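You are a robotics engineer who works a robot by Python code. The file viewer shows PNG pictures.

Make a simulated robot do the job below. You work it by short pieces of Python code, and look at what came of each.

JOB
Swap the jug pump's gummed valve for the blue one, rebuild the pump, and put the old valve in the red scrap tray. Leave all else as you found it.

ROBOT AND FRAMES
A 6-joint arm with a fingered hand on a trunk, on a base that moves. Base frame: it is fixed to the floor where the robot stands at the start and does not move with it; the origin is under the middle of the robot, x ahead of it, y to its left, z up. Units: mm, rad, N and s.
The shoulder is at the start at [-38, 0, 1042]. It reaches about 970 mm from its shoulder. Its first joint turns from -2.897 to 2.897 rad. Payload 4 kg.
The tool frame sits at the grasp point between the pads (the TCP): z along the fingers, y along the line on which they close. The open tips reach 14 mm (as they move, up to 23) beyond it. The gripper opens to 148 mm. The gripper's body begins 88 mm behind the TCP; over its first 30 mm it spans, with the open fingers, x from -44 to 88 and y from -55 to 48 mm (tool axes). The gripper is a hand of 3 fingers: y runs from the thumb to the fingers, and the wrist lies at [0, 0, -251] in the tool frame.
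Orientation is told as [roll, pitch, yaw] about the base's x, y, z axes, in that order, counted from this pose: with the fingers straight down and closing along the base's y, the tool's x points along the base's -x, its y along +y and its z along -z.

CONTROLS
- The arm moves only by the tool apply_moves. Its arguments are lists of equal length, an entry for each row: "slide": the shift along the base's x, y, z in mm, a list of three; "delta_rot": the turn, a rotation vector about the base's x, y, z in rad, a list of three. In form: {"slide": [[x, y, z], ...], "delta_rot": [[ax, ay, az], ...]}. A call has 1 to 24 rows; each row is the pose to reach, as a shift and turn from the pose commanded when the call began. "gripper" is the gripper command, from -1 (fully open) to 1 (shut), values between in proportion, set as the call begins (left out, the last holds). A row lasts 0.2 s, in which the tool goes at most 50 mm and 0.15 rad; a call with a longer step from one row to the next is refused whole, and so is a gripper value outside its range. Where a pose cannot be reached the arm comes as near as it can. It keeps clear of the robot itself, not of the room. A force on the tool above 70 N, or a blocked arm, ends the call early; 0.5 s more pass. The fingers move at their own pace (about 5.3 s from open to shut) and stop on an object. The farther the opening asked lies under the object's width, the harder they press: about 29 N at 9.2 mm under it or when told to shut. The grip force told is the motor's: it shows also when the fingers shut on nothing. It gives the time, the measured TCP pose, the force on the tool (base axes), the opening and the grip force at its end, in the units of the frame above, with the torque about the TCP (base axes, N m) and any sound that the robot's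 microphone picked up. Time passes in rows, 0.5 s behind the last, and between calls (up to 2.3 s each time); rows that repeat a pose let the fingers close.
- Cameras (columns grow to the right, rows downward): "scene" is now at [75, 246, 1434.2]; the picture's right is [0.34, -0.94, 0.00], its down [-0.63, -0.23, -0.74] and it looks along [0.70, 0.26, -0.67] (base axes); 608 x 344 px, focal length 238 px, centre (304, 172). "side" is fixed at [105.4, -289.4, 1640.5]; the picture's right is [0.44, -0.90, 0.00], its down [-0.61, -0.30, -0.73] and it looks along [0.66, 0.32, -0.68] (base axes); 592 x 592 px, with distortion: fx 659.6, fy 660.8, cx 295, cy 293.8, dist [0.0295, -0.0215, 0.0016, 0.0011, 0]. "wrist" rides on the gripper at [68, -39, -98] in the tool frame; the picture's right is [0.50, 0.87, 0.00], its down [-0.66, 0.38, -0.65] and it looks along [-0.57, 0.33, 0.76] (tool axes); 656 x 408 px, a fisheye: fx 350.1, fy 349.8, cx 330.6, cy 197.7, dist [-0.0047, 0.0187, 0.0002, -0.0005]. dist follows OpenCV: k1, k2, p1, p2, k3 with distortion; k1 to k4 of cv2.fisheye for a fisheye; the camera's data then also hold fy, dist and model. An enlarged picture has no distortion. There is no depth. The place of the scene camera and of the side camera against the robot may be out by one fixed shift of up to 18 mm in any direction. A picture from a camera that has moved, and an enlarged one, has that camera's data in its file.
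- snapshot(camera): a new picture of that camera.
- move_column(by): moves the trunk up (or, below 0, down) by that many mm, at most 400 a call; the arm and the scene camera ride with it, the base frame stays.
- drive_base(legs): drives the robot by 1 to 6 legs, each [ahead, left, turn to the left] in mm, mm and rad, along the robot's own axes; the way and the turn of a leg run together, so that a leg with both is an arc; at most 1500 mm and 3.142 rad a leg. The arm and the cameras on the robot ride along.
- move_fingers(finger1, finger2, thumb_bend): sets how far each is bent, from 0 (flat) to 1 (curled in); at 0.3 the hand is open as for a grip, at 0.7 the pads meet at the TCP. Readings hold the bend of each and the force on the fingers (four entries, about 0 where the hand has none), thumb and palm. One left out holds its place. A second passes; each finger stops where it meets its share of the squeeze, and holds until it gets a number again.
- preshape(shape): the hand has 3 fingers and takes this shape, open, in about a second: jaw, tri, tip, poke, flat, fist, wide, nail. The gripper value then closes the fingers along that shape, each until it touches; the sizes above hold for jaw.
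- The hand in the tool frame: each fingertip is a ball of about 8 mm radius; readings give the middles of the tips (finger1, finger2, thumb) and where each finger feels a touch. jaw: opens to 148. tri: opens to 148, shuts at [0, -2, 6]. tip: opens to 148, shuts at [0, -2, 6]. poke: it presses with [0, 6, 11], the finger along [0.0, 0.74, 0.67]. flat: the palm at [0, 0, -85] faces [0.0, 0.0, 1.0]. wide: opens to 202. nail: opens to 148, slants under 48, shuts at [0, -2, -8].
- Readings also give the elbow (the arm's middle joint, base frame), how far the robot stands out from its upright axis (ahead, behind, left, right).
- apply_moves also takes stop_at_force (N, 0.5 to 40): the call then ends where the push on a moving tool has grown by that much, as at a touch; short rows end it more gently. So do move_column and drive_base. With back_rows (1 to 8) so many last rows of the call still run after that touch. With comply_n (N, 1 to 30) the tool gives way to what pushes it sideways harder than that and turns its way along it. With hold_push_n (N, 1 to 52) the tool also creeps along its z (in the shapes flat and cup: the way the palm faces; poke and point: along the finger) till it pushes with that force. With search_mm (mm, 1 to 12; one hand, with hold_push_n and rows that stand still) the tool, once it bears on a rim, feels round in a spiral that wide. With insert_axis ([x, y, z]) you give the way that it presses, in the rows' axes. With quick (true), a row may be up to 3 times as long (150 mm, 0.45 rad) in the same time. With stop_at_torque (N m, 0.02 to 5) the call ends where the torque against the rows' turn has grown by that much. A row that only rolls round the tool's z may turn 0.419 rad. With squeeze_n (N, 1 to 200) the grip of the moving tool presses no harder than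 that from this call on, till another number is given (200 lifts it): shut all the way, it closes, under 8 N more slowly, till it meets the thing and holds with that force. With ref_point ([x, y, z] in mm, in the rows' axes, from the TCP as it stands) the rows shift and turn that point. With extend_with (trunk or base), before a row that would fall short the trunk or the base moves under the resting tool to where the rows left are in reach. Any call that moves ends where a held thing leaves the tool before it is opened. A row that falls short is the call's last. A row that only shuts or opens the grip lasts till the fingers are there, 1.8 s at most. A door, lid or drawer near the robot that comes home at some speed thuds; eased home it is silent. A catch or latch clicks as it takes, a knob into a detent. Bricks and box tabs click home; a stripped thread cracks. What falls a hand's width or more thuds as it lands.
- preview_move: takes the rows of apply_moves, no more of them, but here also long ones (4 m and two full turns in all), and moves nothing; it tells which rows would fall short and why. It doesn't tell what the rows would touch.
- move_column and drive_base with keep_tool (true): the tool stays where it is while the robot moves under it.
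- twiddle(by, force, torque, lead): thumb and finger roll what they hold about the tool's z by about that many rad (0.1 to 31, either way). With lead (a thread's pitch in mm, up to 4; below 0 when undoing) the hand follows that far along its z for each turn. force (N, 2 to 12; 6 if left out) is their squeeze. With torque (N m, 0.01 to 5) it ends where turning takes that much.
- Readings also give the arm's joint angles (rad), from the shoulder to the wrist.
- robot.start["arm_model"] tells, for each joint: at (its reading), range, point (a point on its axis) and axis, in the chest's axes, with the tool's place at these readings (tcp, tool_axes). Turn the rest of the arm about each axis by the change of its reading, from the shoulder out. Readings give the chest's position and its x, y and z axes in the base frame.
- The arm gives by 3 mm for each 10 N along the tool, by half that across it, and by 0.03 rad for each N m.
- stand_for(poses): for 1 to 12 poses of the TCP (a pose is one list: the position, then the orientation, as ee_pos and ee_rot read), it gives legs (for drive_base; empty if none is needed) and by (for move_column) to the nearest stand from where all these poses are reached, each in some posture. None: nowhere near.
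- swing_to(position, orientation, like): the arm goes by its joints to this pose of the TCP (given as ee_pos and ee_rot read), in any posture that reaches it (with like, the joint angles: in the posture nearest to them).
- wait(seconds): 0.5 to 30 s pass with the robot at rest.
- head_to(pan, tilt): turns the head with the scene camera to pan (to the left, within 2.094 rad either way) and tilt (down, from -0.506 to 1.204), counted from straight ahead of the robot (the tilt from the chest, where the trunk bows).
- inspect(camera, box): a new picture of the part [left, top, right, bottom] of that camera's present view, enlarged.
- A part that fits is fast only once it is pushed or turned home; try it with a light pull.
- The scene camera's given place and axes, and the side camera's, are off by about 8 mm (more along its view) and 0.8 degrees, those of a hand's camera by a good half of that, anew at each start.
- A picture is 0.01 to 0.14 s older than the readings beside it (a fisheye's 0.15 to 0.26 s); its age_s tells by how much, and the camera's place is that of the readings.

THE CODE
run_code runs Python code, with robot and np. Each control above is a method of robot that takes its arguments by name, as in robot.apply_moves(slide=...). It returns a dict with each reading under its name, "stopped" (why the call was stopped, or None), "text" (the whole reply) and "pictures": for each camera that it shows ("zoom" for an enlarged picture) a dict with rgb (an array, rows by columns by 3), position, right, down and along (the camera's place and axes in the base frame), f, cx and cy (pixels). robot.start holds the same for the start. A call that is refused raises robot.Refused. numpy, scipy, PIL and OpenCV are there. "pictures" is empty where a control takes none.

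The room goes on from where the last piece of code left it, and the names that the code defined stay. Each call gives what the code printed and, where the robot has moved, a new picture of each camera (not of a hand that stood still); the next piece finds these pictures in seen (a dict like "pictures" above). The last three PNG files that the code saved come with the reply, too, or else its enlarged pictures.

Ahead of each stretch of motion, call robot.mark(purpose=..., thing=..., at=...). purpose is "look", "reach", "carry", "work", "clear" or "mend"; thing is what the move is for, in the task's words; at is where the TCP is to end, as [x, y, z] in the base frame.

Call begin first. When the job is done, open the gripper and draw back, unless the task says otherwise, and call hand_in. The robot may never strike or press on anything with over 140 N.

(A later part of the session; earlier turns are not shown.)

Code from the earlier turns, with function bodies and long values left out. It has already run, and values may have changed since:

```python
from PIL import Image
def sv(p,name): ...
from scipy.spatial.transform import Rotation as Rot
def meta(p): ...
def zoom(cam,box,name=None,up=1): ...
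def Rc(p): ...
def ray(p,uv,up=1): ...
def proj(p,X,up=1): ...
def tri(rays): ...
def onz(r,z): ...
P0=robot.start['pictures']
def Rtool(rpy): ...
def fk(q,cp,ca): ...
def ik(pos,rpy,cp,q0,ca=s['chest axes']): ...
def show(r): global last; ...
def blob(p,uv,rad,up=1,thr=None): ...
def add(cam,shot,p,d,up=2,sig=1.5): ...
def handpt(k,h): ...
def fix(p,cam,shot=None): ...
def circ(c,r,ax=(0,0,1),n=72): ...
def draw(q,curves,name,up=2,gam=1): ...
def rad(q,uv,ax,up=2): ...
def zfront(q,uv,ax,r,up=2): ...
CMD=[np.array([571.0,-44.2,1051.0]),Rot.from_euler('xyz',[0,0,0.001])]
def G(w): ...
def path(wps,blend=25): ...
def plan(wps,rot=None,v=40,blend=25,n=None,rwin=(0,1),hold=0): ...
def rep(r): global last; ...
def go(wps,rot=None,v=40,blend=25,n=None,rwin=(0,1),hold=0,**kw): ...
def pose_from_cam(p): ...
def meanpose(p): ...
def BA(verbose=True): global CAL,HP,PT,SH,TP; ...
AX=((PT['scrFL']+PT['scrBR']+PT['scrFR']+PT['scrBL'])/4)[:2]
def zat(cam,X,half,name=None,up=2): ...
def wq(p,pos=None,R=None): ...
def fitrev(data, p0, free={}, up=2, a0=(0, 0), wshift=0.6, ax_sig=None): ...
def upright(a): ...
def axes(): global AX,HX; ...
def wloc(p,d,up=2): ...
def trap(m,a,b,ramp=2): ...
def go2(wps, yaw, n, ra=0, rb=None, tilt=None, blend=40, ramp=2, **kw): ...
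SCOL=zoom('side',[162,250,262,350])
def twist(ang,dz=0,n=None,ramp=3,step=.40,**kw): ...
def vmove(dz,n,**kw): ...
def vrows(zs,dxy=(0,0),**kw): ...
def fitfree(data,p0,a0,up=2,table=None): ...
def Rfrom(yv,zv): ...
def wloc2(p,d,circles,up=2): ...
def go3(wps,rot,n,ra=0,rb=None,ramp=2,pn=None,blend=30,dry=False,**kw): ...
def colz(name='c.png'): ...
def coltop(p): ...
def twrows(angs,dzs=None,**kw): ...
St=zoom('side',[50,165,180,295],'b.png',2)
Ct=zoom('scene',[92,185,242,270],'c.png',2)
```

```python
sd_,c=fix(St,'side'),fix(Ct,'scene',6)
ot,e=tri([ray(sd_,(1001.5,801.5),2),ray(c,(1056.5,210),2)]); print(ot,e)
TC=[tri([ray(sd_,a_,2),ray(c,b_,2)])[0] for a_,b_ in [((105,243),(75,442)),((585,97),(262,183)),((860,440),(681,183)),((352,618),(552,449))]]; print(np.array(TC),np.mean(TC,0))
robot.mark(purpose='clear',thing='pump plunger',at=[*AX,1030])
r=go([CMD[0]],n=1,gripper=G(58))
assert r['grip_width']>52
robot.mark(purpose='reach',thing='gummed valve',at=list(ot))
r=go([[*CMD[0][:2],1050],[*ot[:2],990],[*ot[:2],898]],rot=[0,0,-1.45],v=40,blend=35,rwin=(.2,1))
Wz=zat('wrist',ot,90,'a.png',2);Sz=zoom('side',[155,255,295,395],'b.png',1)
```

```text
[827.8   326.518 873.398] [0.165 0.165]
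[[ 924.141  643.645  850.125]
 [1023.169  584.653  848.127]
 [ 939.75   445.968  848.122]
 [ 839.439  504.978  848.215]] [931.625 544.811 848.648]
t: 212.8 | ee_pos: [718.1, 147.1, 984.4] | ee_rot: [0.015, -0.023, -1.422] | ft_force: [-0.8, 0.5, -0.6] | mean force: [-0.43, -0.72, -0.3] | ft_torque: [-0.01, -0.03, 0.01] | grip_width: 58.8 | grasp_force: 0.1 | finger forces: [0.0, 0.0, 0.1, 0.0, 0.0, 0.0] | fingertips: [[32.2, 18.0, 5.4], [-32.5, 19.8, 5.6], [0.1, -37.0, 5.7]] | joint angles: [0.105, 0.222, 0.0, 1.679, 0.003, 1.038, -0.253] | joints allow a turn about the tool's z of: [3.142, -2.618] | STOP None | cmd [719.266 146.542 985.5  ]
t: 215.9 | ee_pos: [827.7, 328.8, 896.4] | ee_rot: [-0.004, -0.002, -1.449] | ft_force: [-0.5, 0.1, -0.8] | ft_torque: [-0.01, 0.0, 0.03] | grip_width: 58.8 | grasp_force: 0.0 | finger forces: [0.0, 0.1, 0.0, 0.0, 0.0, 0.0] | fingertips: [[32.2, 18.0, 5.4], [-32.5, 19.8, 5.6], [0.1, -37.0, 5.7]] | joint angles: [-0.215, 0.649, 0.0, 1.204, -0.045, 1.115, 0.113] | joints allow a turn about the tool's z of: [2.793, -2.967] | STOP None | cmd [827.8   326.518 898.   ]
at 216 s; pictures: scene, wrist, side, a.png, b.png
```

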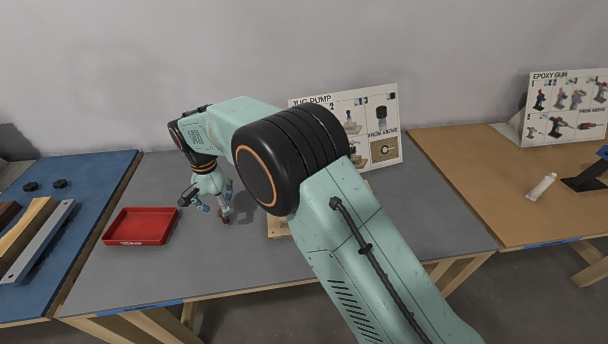

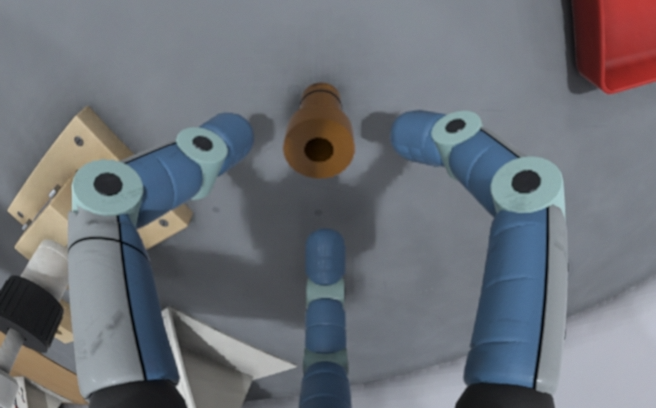

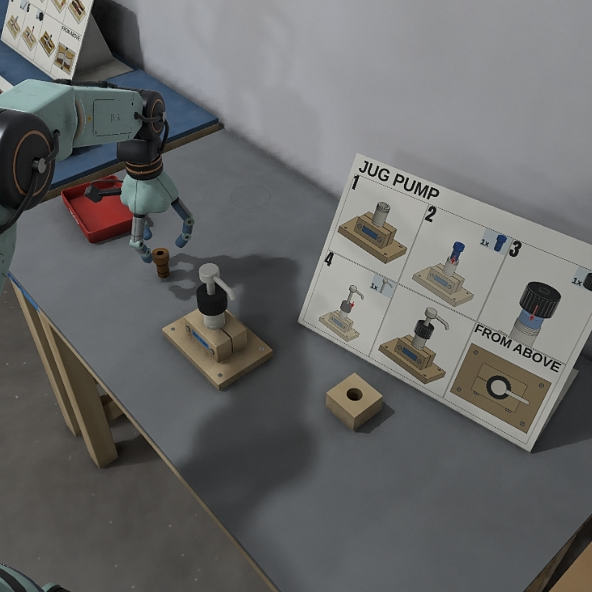

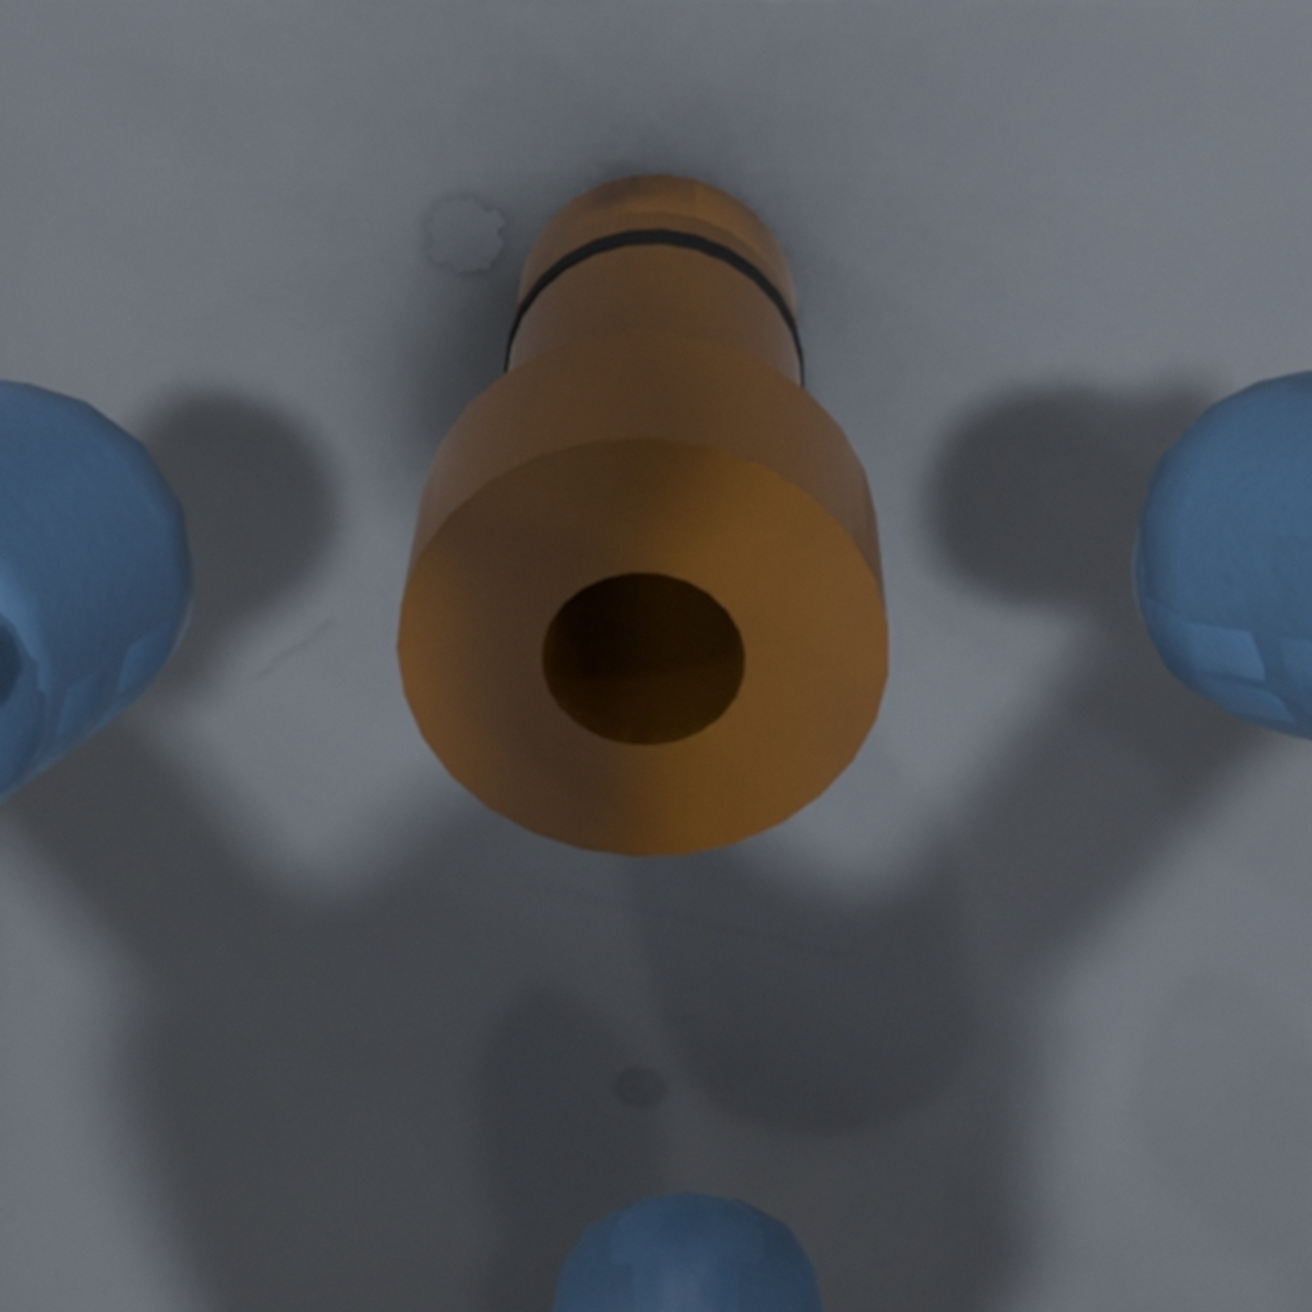

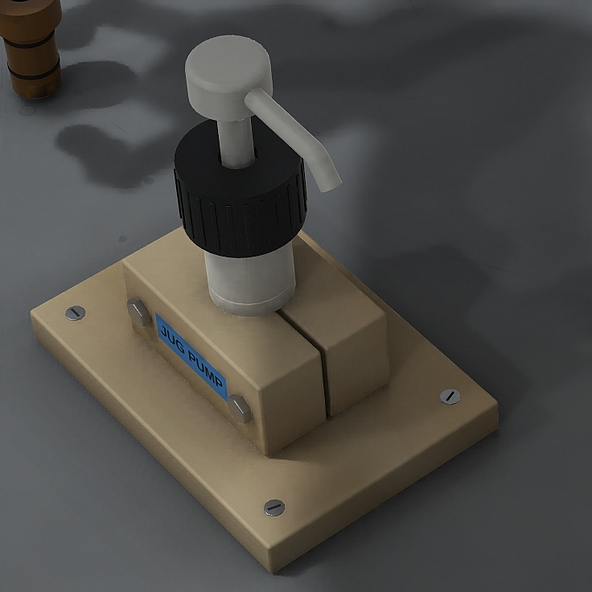

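```python
PT['ot']=ot; w,tp=wloc(Wz,{'ot':(644,660)})
tg=CMD[0]+ot-[0,0,2]-tp+[0,.5,0]; print(tg); assert np.linalg.norm(tg-ot)<5
robot.mark(purpose='reach',thing='gummed valve',at=list(ot-[0,0,2]))
r=go([tg],v=14)
r=go([CMD[0]],n=1,hold=4,gripper=1,squeeze_n=6)
Wz=zat('wrist',ot,100,'a.png',1)
```

```text
tool [829.994 327.157 898.349] d [ 2.253 -0.509  1.082 -0.047 -0.189  0.009] rms 1.14
[825.605 326.38  871.049]
t: 216.7 | ee_pos: [825.3, 325.6, 871.7] | ee_rot: [-0.002, -0.002, -1.449] | ft_force: [-0.4, -0.3, 0.4] | ft_torque: [-0.02, 0.0, 0.03] | grip_width: 58.8 | grasp_force: 0.1 | finger forces: [0.0, 0.1, 0.0, 0.0, 0.0, 0.0] | fingertips: [[32.2, 18.0, 5.4], [-32.5, 19.8, 5.6], [0.1, -37.0, 5.7]] | joint angles: [-0.211, 0.674, 0.0, 1.239, -0.047, 1.054, 0.113] | joints allow a turn about the tool's z of: [2.793, -2.967] | STOP None | cmd [825.605 326.38  871.049]
t: 219.3 | ee_pos: [825.3, 325.6, 871.9] | ee_rot: [-0.002, -0.002, -1.449] | ft_force: [-0.6, 0.2, -0.5] | mean force: [0.12, -0.05, -0.12] | ft_torque: [0.01, -0.01, 0.02] | grip_width: 27.9 | grasp_force: 5.9 | finger forces: [4.8, 4.8, 0.0, 0.0, 4.4, 0.0] | fingertips: [[16.6, 8.1, 6.1], [-19.7, 12.3, 6.2], [0.1, -21.8, 5.6]] | touch: [[12.0, 5.8, 5.9], [-14.6, 7.6, 5.6], [-1.5, -16.8, 4.5]] | joint angles: [-0.213, 0.674, 0.0, 1.239, -0.047, 1.052, 0.113] | joints allow a turn about the tool's z of: [2.793, -2.967] | STOP None | cmd [825.605 326.38  871.049]
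at 219 s; pictures: scene, wrist, side, a.png
```

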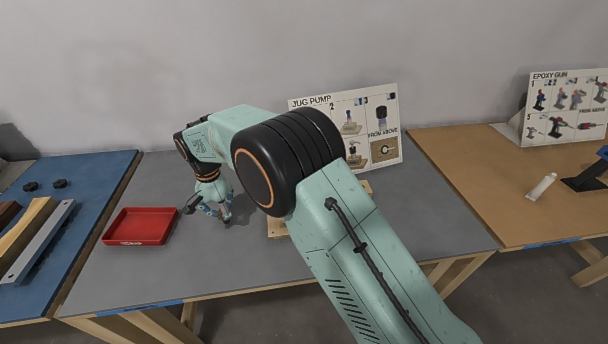

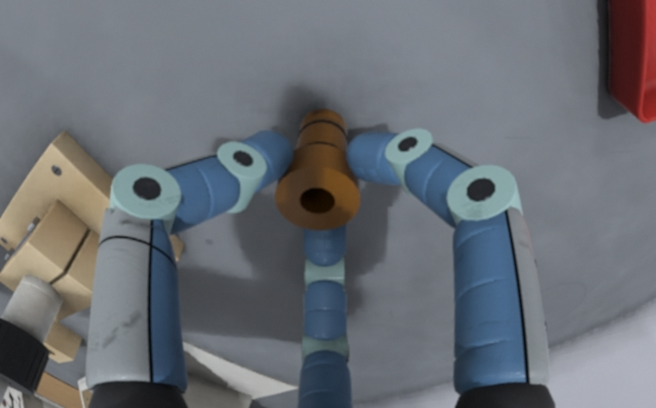

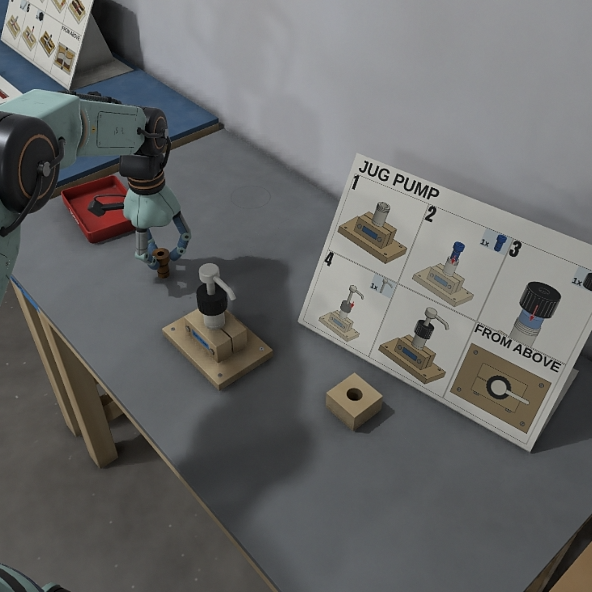

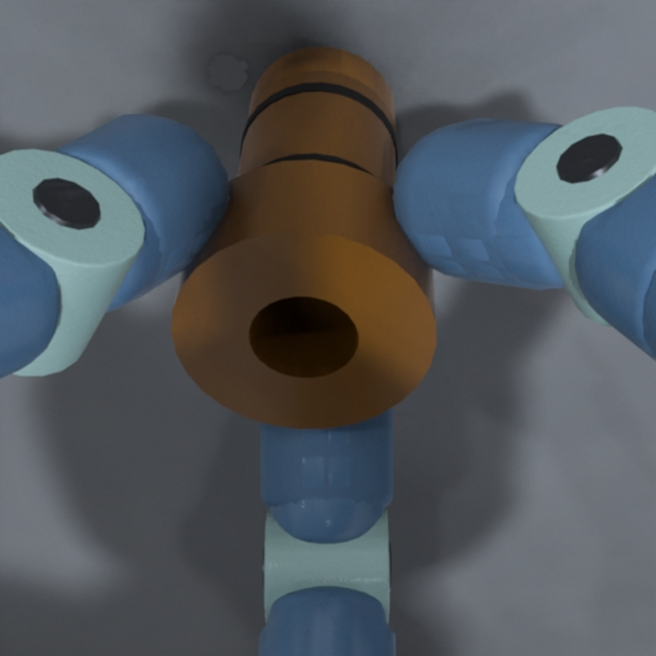

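```python
robot.mark(purpose='carry',thing='gummed valve',at=[925,540,875])
r=go([CMD[0]+[0,0,60]],v=20,gripper=1,squeeze_n=14)
assert 23<r['grip_width']<31
r=robot.drive_base(legs=[[98,212,0]]); CMD[0]=np.array(r['ee_pos'],float); CMD[1]=Rot.from_euler('xyz',r['ee_rot']); rep(r)
X=CMD[0]-[0,0,25]
Wz=zat('wrist',X,90,'a.png',2);Sz=zat('side',X-[0,0,30],55,'b.png',2)
```

```text
t: 220.6 | ee_pos: [824.8, 325.9, 930.7] | ee_rot: [-0.002, -0.002, -1.449] | ft_force: [0.0, 0.4, 0.5] | ft_torque: [0.02, -0.03, 0.0] | grip_width: 28.2 | grasp_force: 10.2 | finger forces: [7.9, 8.5, 0.0, 0.0, 8.7, 0.0] | fingertips: [[16.6, 8.1, 6.1], [-19.2, 11.1, 5.3], [-0.1, -20.8, 5.0]] | touch: [[12.7, 4.9, 5.9], [-15.3, 7.9, 4.6], [-1.4, -16.3, 4.7]] | joint angles: [-0.218, 0.604, 0.0, 1.187, -0.045, 1.175, 0.113] | joints allow a turn about the tool's z of: [2.793, -2.967] | STOP None | cmd [825.605 326.38  931.049]
t: 223.2 | ee_pos: [922.8, 541.4, 931.1] | ee_rot: [-0.002, -0.002, -1.447] | ft_force: [0.2, 0.3, -0.2] | ft_torque: [0.05, -0.03, 0.0] | grip_width: 28.2 | grasp_force: 9.6 | finger forces: [8.0, 8.7, 0.0, 0.0, 8.6, 0.1] | fingertips: [[16.6, 8.1, 6.1], [-19.2, 11.1, 5.3], [-0.1, -20.8, 5.0]] | touch: [[11.1, 4.9, 6.2], [-14.9, 8.4, 4.8], [-1.0, -15.4, 6.0]] | joint angles: [-0.218, 0.604, 0.0, 1.185, -0.045, 1.176, 0.113] | STOP None | cmd [922.8 541.4 931.1]
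at 223 s; pictures: scene, wrist, side, a.png, b.png
```

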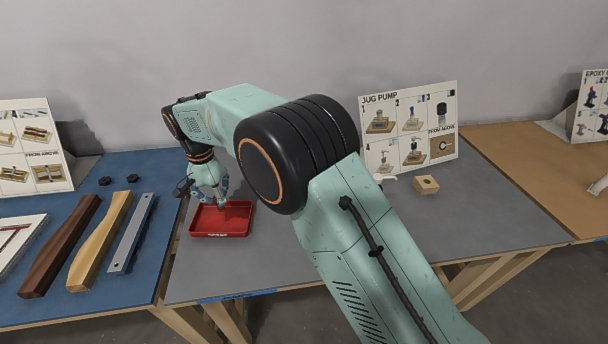

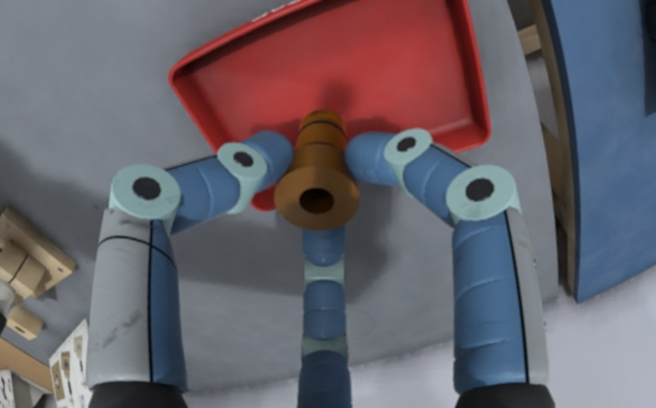

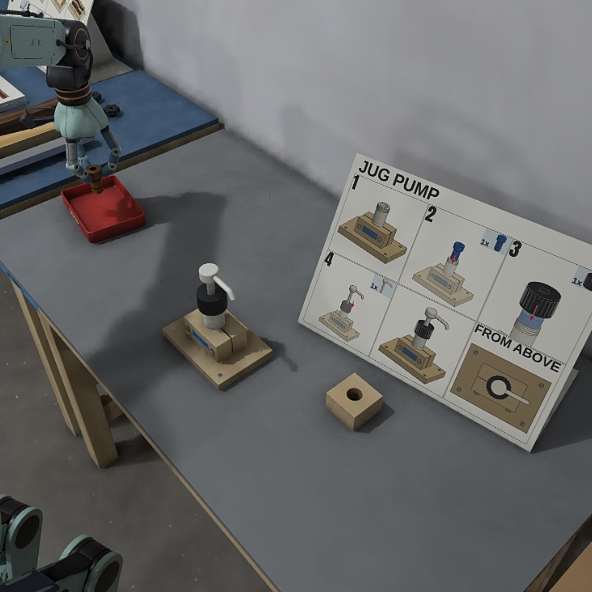

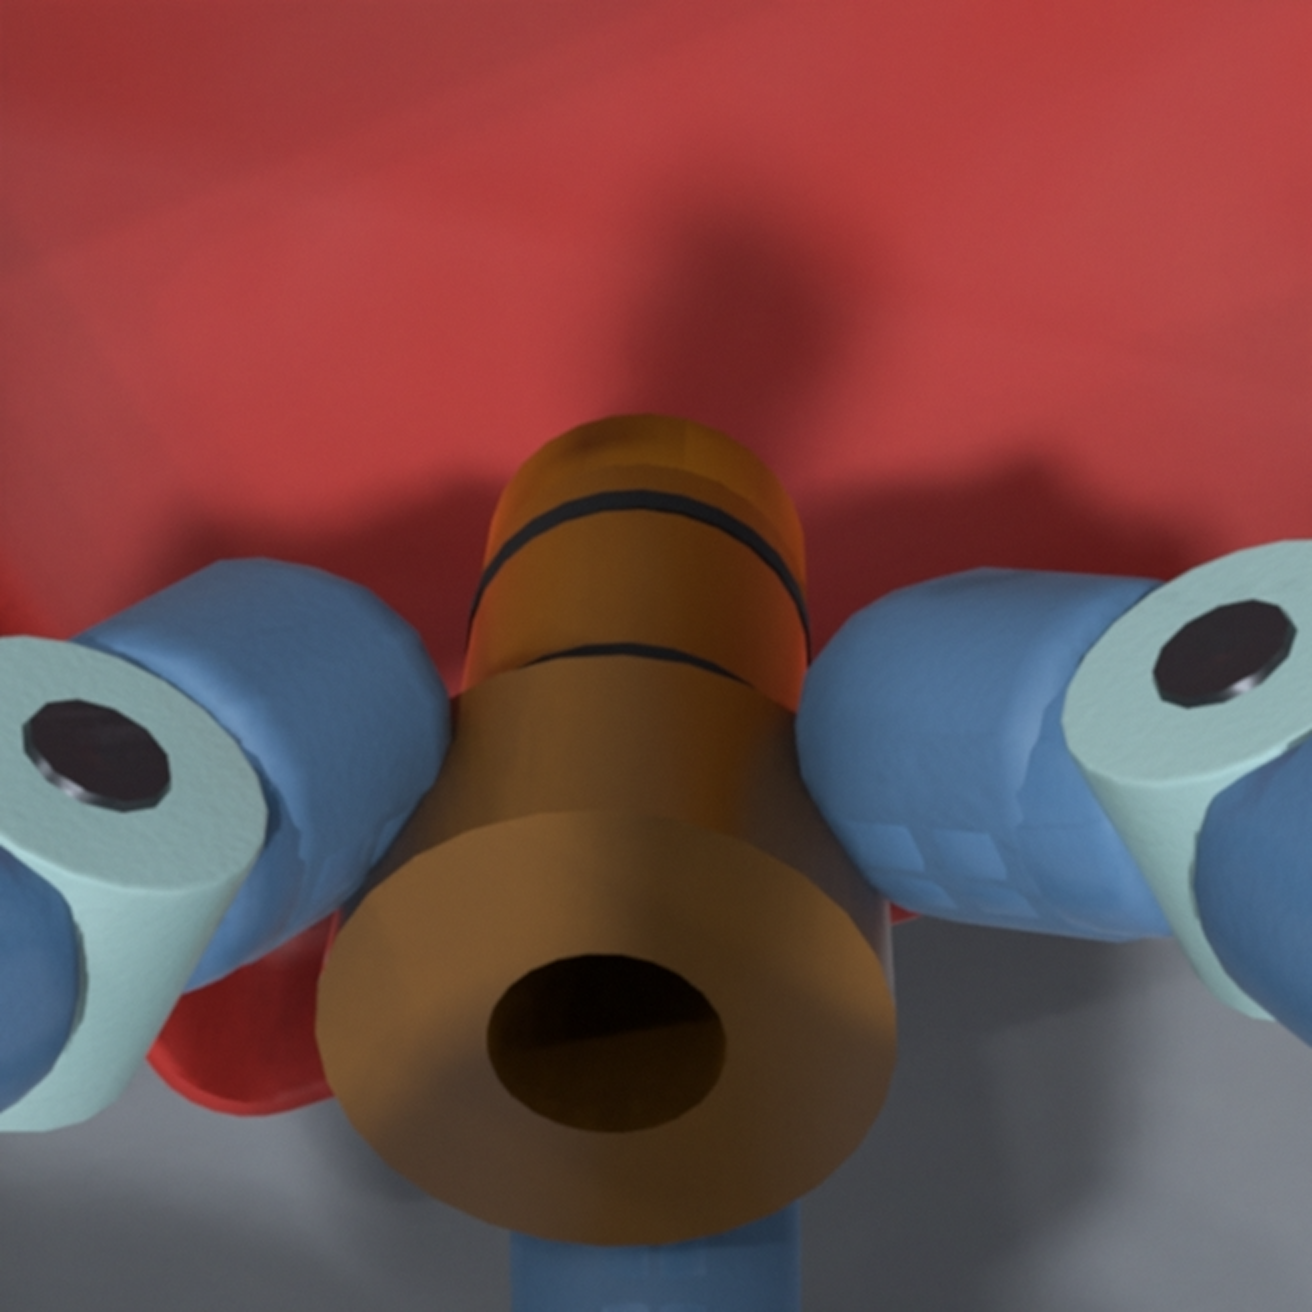

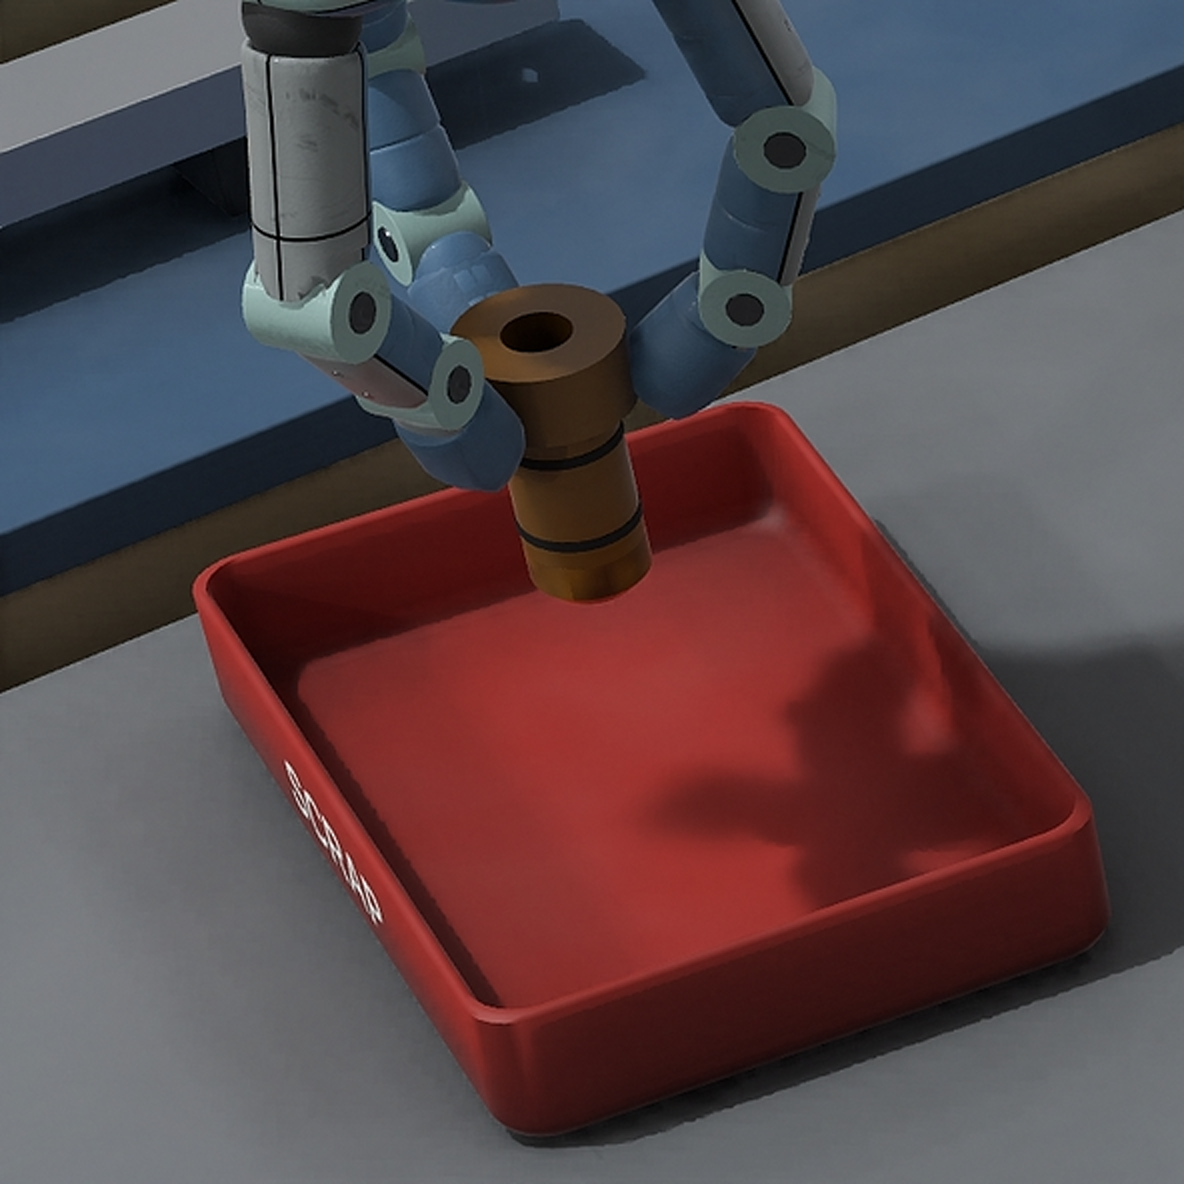

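```python
w,sd_=wq(Wz),fix(Sz,'side')
top,a,v,ws=fitrev([(w,1,'c',0,15.5,[(315,1020),(897,1035),(610,812),(605,1246)]),(w,1,'c',0,6.4,[(487,1040),(726,1045),(607,954),(607,1132)]),
(w,1,'c',51,11,[(645,414)]),(w,1,'side',0,11,[(485,550),(805,560)]),
(sd_,0,'pt',0,0,[(537,331)]),(sd_,0,'c',51,11,[(592,602)]),(sd_,0,'side',0,11,[(525,560),(650,555)])],CMD[0],{},wshift=3)
robot.mark(purpose='carry',thing='gummed valve',at=[928,543,875])
r=go([[928,543,885]],rot=upright(a)*CMD[1],v=16)
r=vmove(-16,6,stop_at_force=2.5)
Sz=zat('side',CMD[0]-[0,0,30],55,'b.png',1)
```

```text
ref [919.695 536.131 937.881] axis [-0.018 -0.026  0.999] wshift [-2.029 -2.427  0.877] {} rms 0.81 sd [1.783 1.837 1.638 0.002 0.002]
t: 224.3 | ee_pos: [927.6, 542.2, 884.8] | ee_rot: [-0.019, -0.025, -1.449] | ft_force: [-0.2, -0.1, -0.4] | ft_torque: [0.04, -0.02, 0.01] | grip_width: 28.4 | grasp_force: 9.3 | finger forces: [7.8, 8.4, 0.0, 0.0, 8.7, 0.0] | fingertips: [[16.6, 8.1, 6.1], [-19.5, 10.5, 4.6], [-0.1, -20.8, 5.0]] | touch: [[12.3, 5.2, 5.9], [-14.6, 8.5, 4.4], [-0.3, -15.5, 5.4]] | joint angles: [-0.225, 0.682, 0.0, 1.178, -0.068, 1.126, 0.133] | joints allow a turn about the tool's z of: [2.793, -3.142] | STOP None | cmd [928. 543. 885.]
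t: 226.2 | ee_pos: [928.6, 543.2, 871.8] | ee_rot: [-0.019, -0.024, -1.449] | ft_force: [1.1, 0.4, 0.9] | ft_torque: [0.03, 0.0, 0.0] | grip_width: 28.4 | grasp_force: 11.7 | finger forces: [8.9, 9.0, 0.0, 0.1, 10.3, 0.0] | fingertips: [[16.0, 8.3, 5.3], [-19.5, 10.5, 4.6], [-0.1, -20.8, 5.0]] | touch: [[12.0, 4.5, 6.4], [-14.7, 8.0, 5.1], [-0.6, -15.4, 5.6]] | joint angles: [-0.223, 0.7, 0.0, 1.18, -0.07, 1.107, 0.134] | joints allow a turn about the tool's z of: [2.793, -3.142] | stopped in row 6: the force on the tool changed by as much as was asked; the commanded pose now lies on the row's line, as far along as the tool got | STOP stopped in row 6: the force on the tool changed by as much as was asked; the commanded pose now lies on the row's line, as far along as the tool got | cmd [928.  543.  871.8]
at 226 s; pictures: scene, wrist, side, b.png
```

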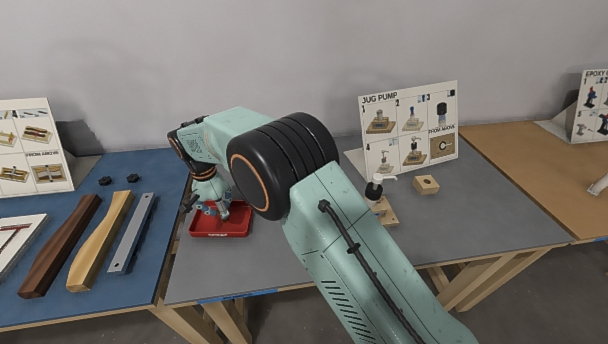

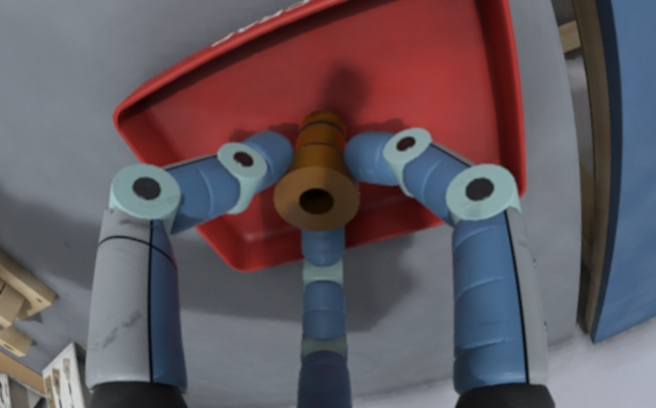

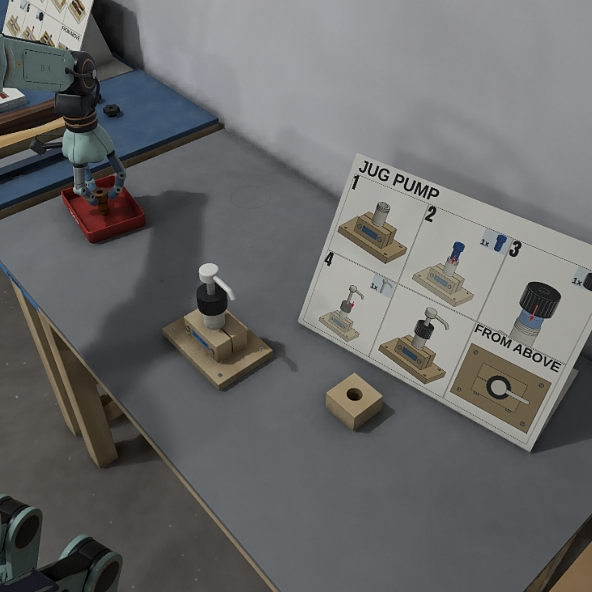

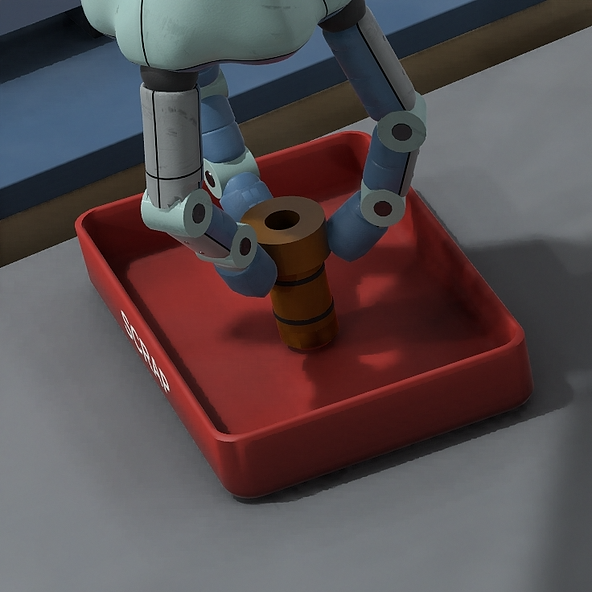

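```python
robot.mark(purpose='clear',thing='gummed valve',at=[800,470,1060])
r=go([CMD[0]],n=1,gripper=G(56))
assert r['grip_width']>48
r=go([[928,543,970],[800,470,1060]],rot=[0,0,-1.45],v=36,blend=40,gripper=-1)
Sf=zoom('side',[155,255,295,395],'a.png',2); zoom('side',[50,160,160,260],'b.png')
now=robot.snapshot(camera='side')['pictures']['side']['rgb']
Image.fromarray(np.hstack([P0['side']['rgb'],now])).save('c.png')
print('collar edge',coltop(zoom('side',[162,250,262,350])),'as found',coltop(SCOL))
```

```text
t: 227.3 | ee_pos: [926.0, 542.1, 873.0] | ee_rot: [-0.019, -0.024, -1.449] | ft_force: [-0.6, -0.1, -0.6] | mean force: [0.16, -0.02, 0.61] | ft_torque: [-0.01, 0.03, 0.03] | grip_width: 56.5 | grasp_force: 0.0 | finger forces: [0.0, 0.1, 0.0, 0.1, 0.1, 0.0] | fingertips: [[31.3, 17.8, 6.3], [-31.3, 18.0, 4.1], [0.2, -35.3, 6.4]] | joint angles: [-0.223, 0.698, 0.0, 1.185, -0.068, 1.105, 0.133] | joints allow a turn about the tool's z of: [2.793, -3.142] | STOP None | cmd [928.  543.  871.8]
t: 229.9 | ee_pos: [799.8, 468.9, 1059.0] | ee_rot: [-0.001, -0.002, -1.45] | ft_force: [-0.5, -0.2, 0.3] | ft_torque: [-0.01, 0.01, 0.02] | grip_width: 147.5 | grasp_force: 0.1 | finger forces: [0.0, 0.0, 0.1, 0.0, 0.0, 0.0] | fingertips: [[69.5, 40.9, 5.8], [-70.1, 40.5, 6.7], [0.3, -81.1, 6.2]] | joint angles: [-0.129, 0.133, 0.0, 1.585, -0.026, 1.243, 0.016] | joints allow a turn about the tool's z of: [2.967, -2.967] | STOP None | cmd [ 800.  470. 1060.]
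collar edge 389.31038602941175 as found 389.07919254658384
at 230 s; pictures: scene, wrist, side, a.png, b.png, c.png
```

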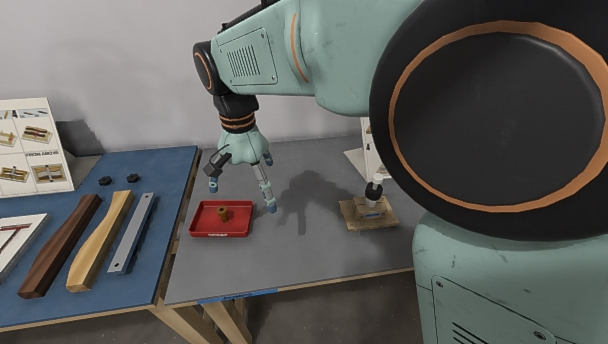

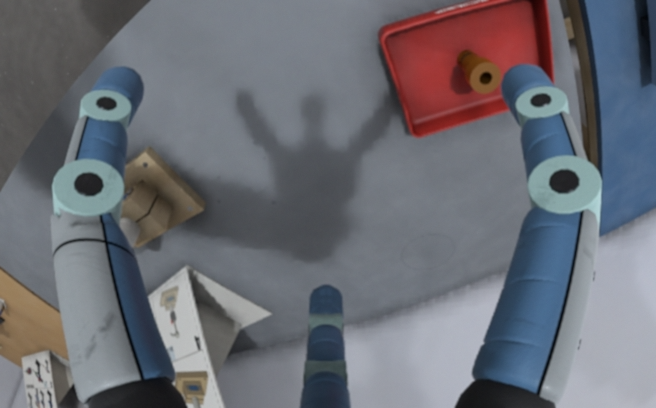

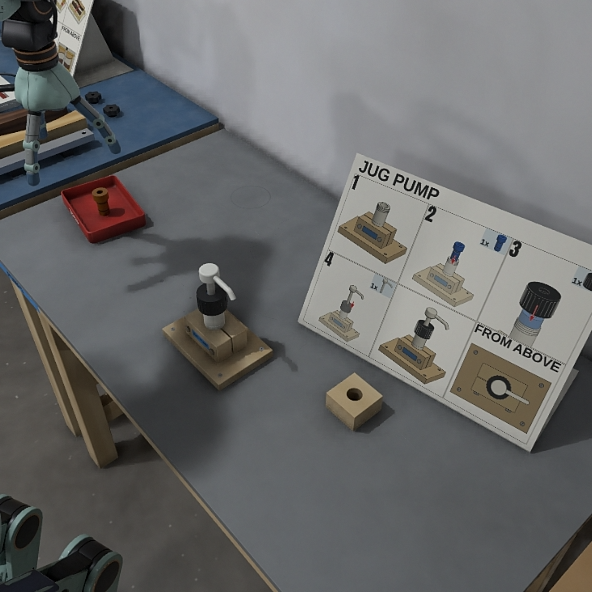

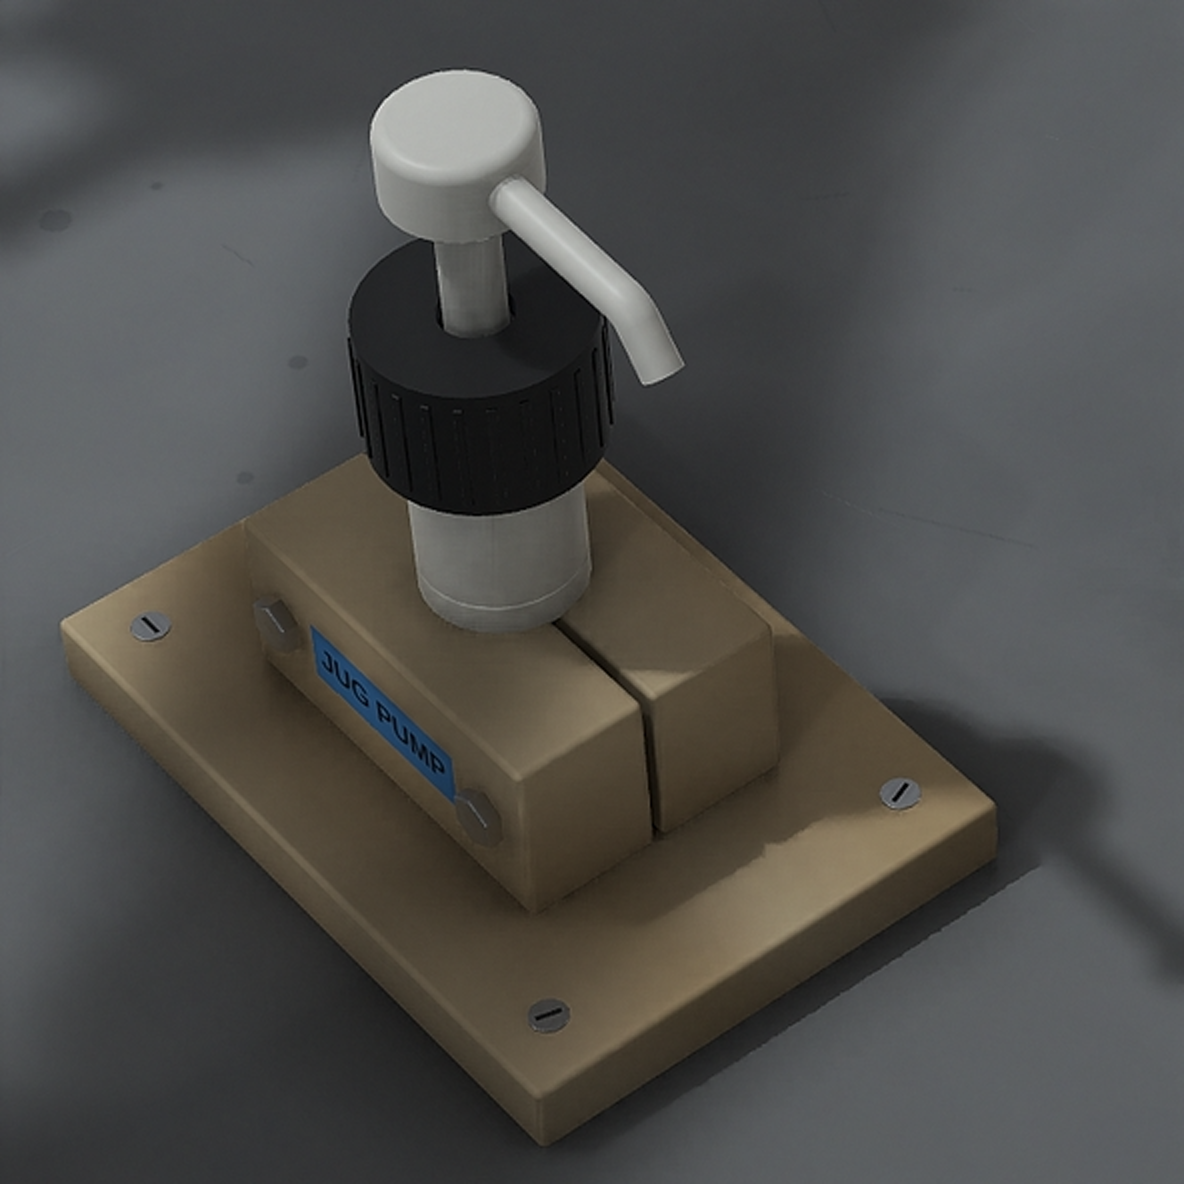

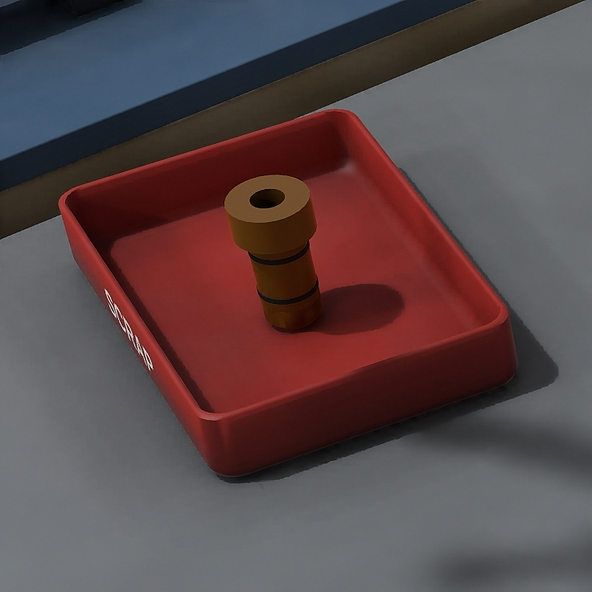

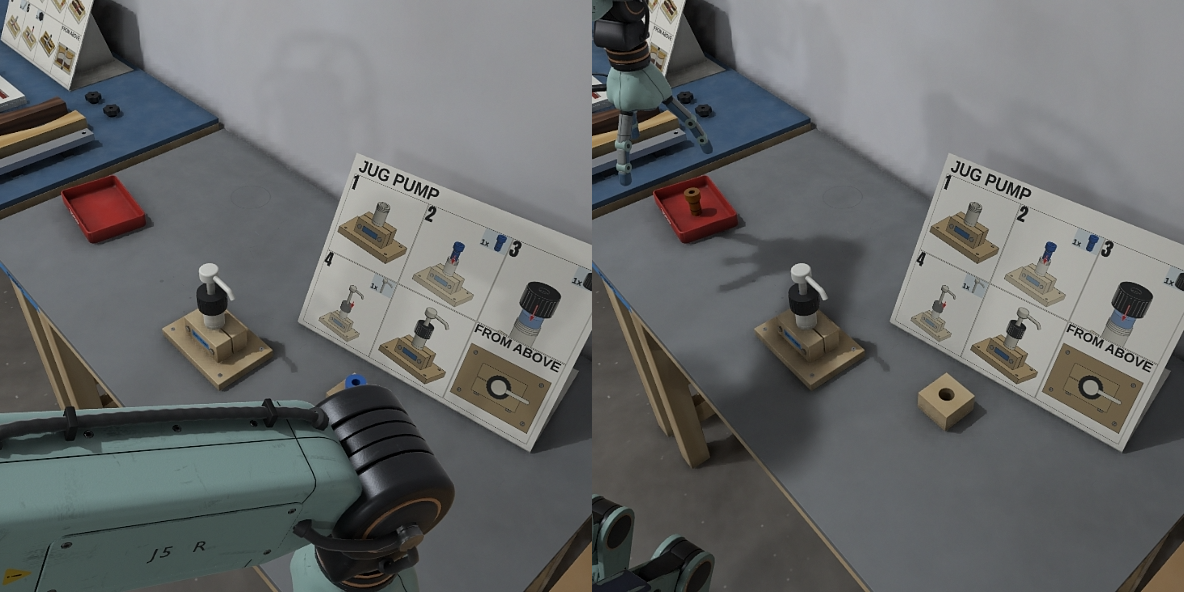

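Request:
hand_in()

```text
Handed in.
```

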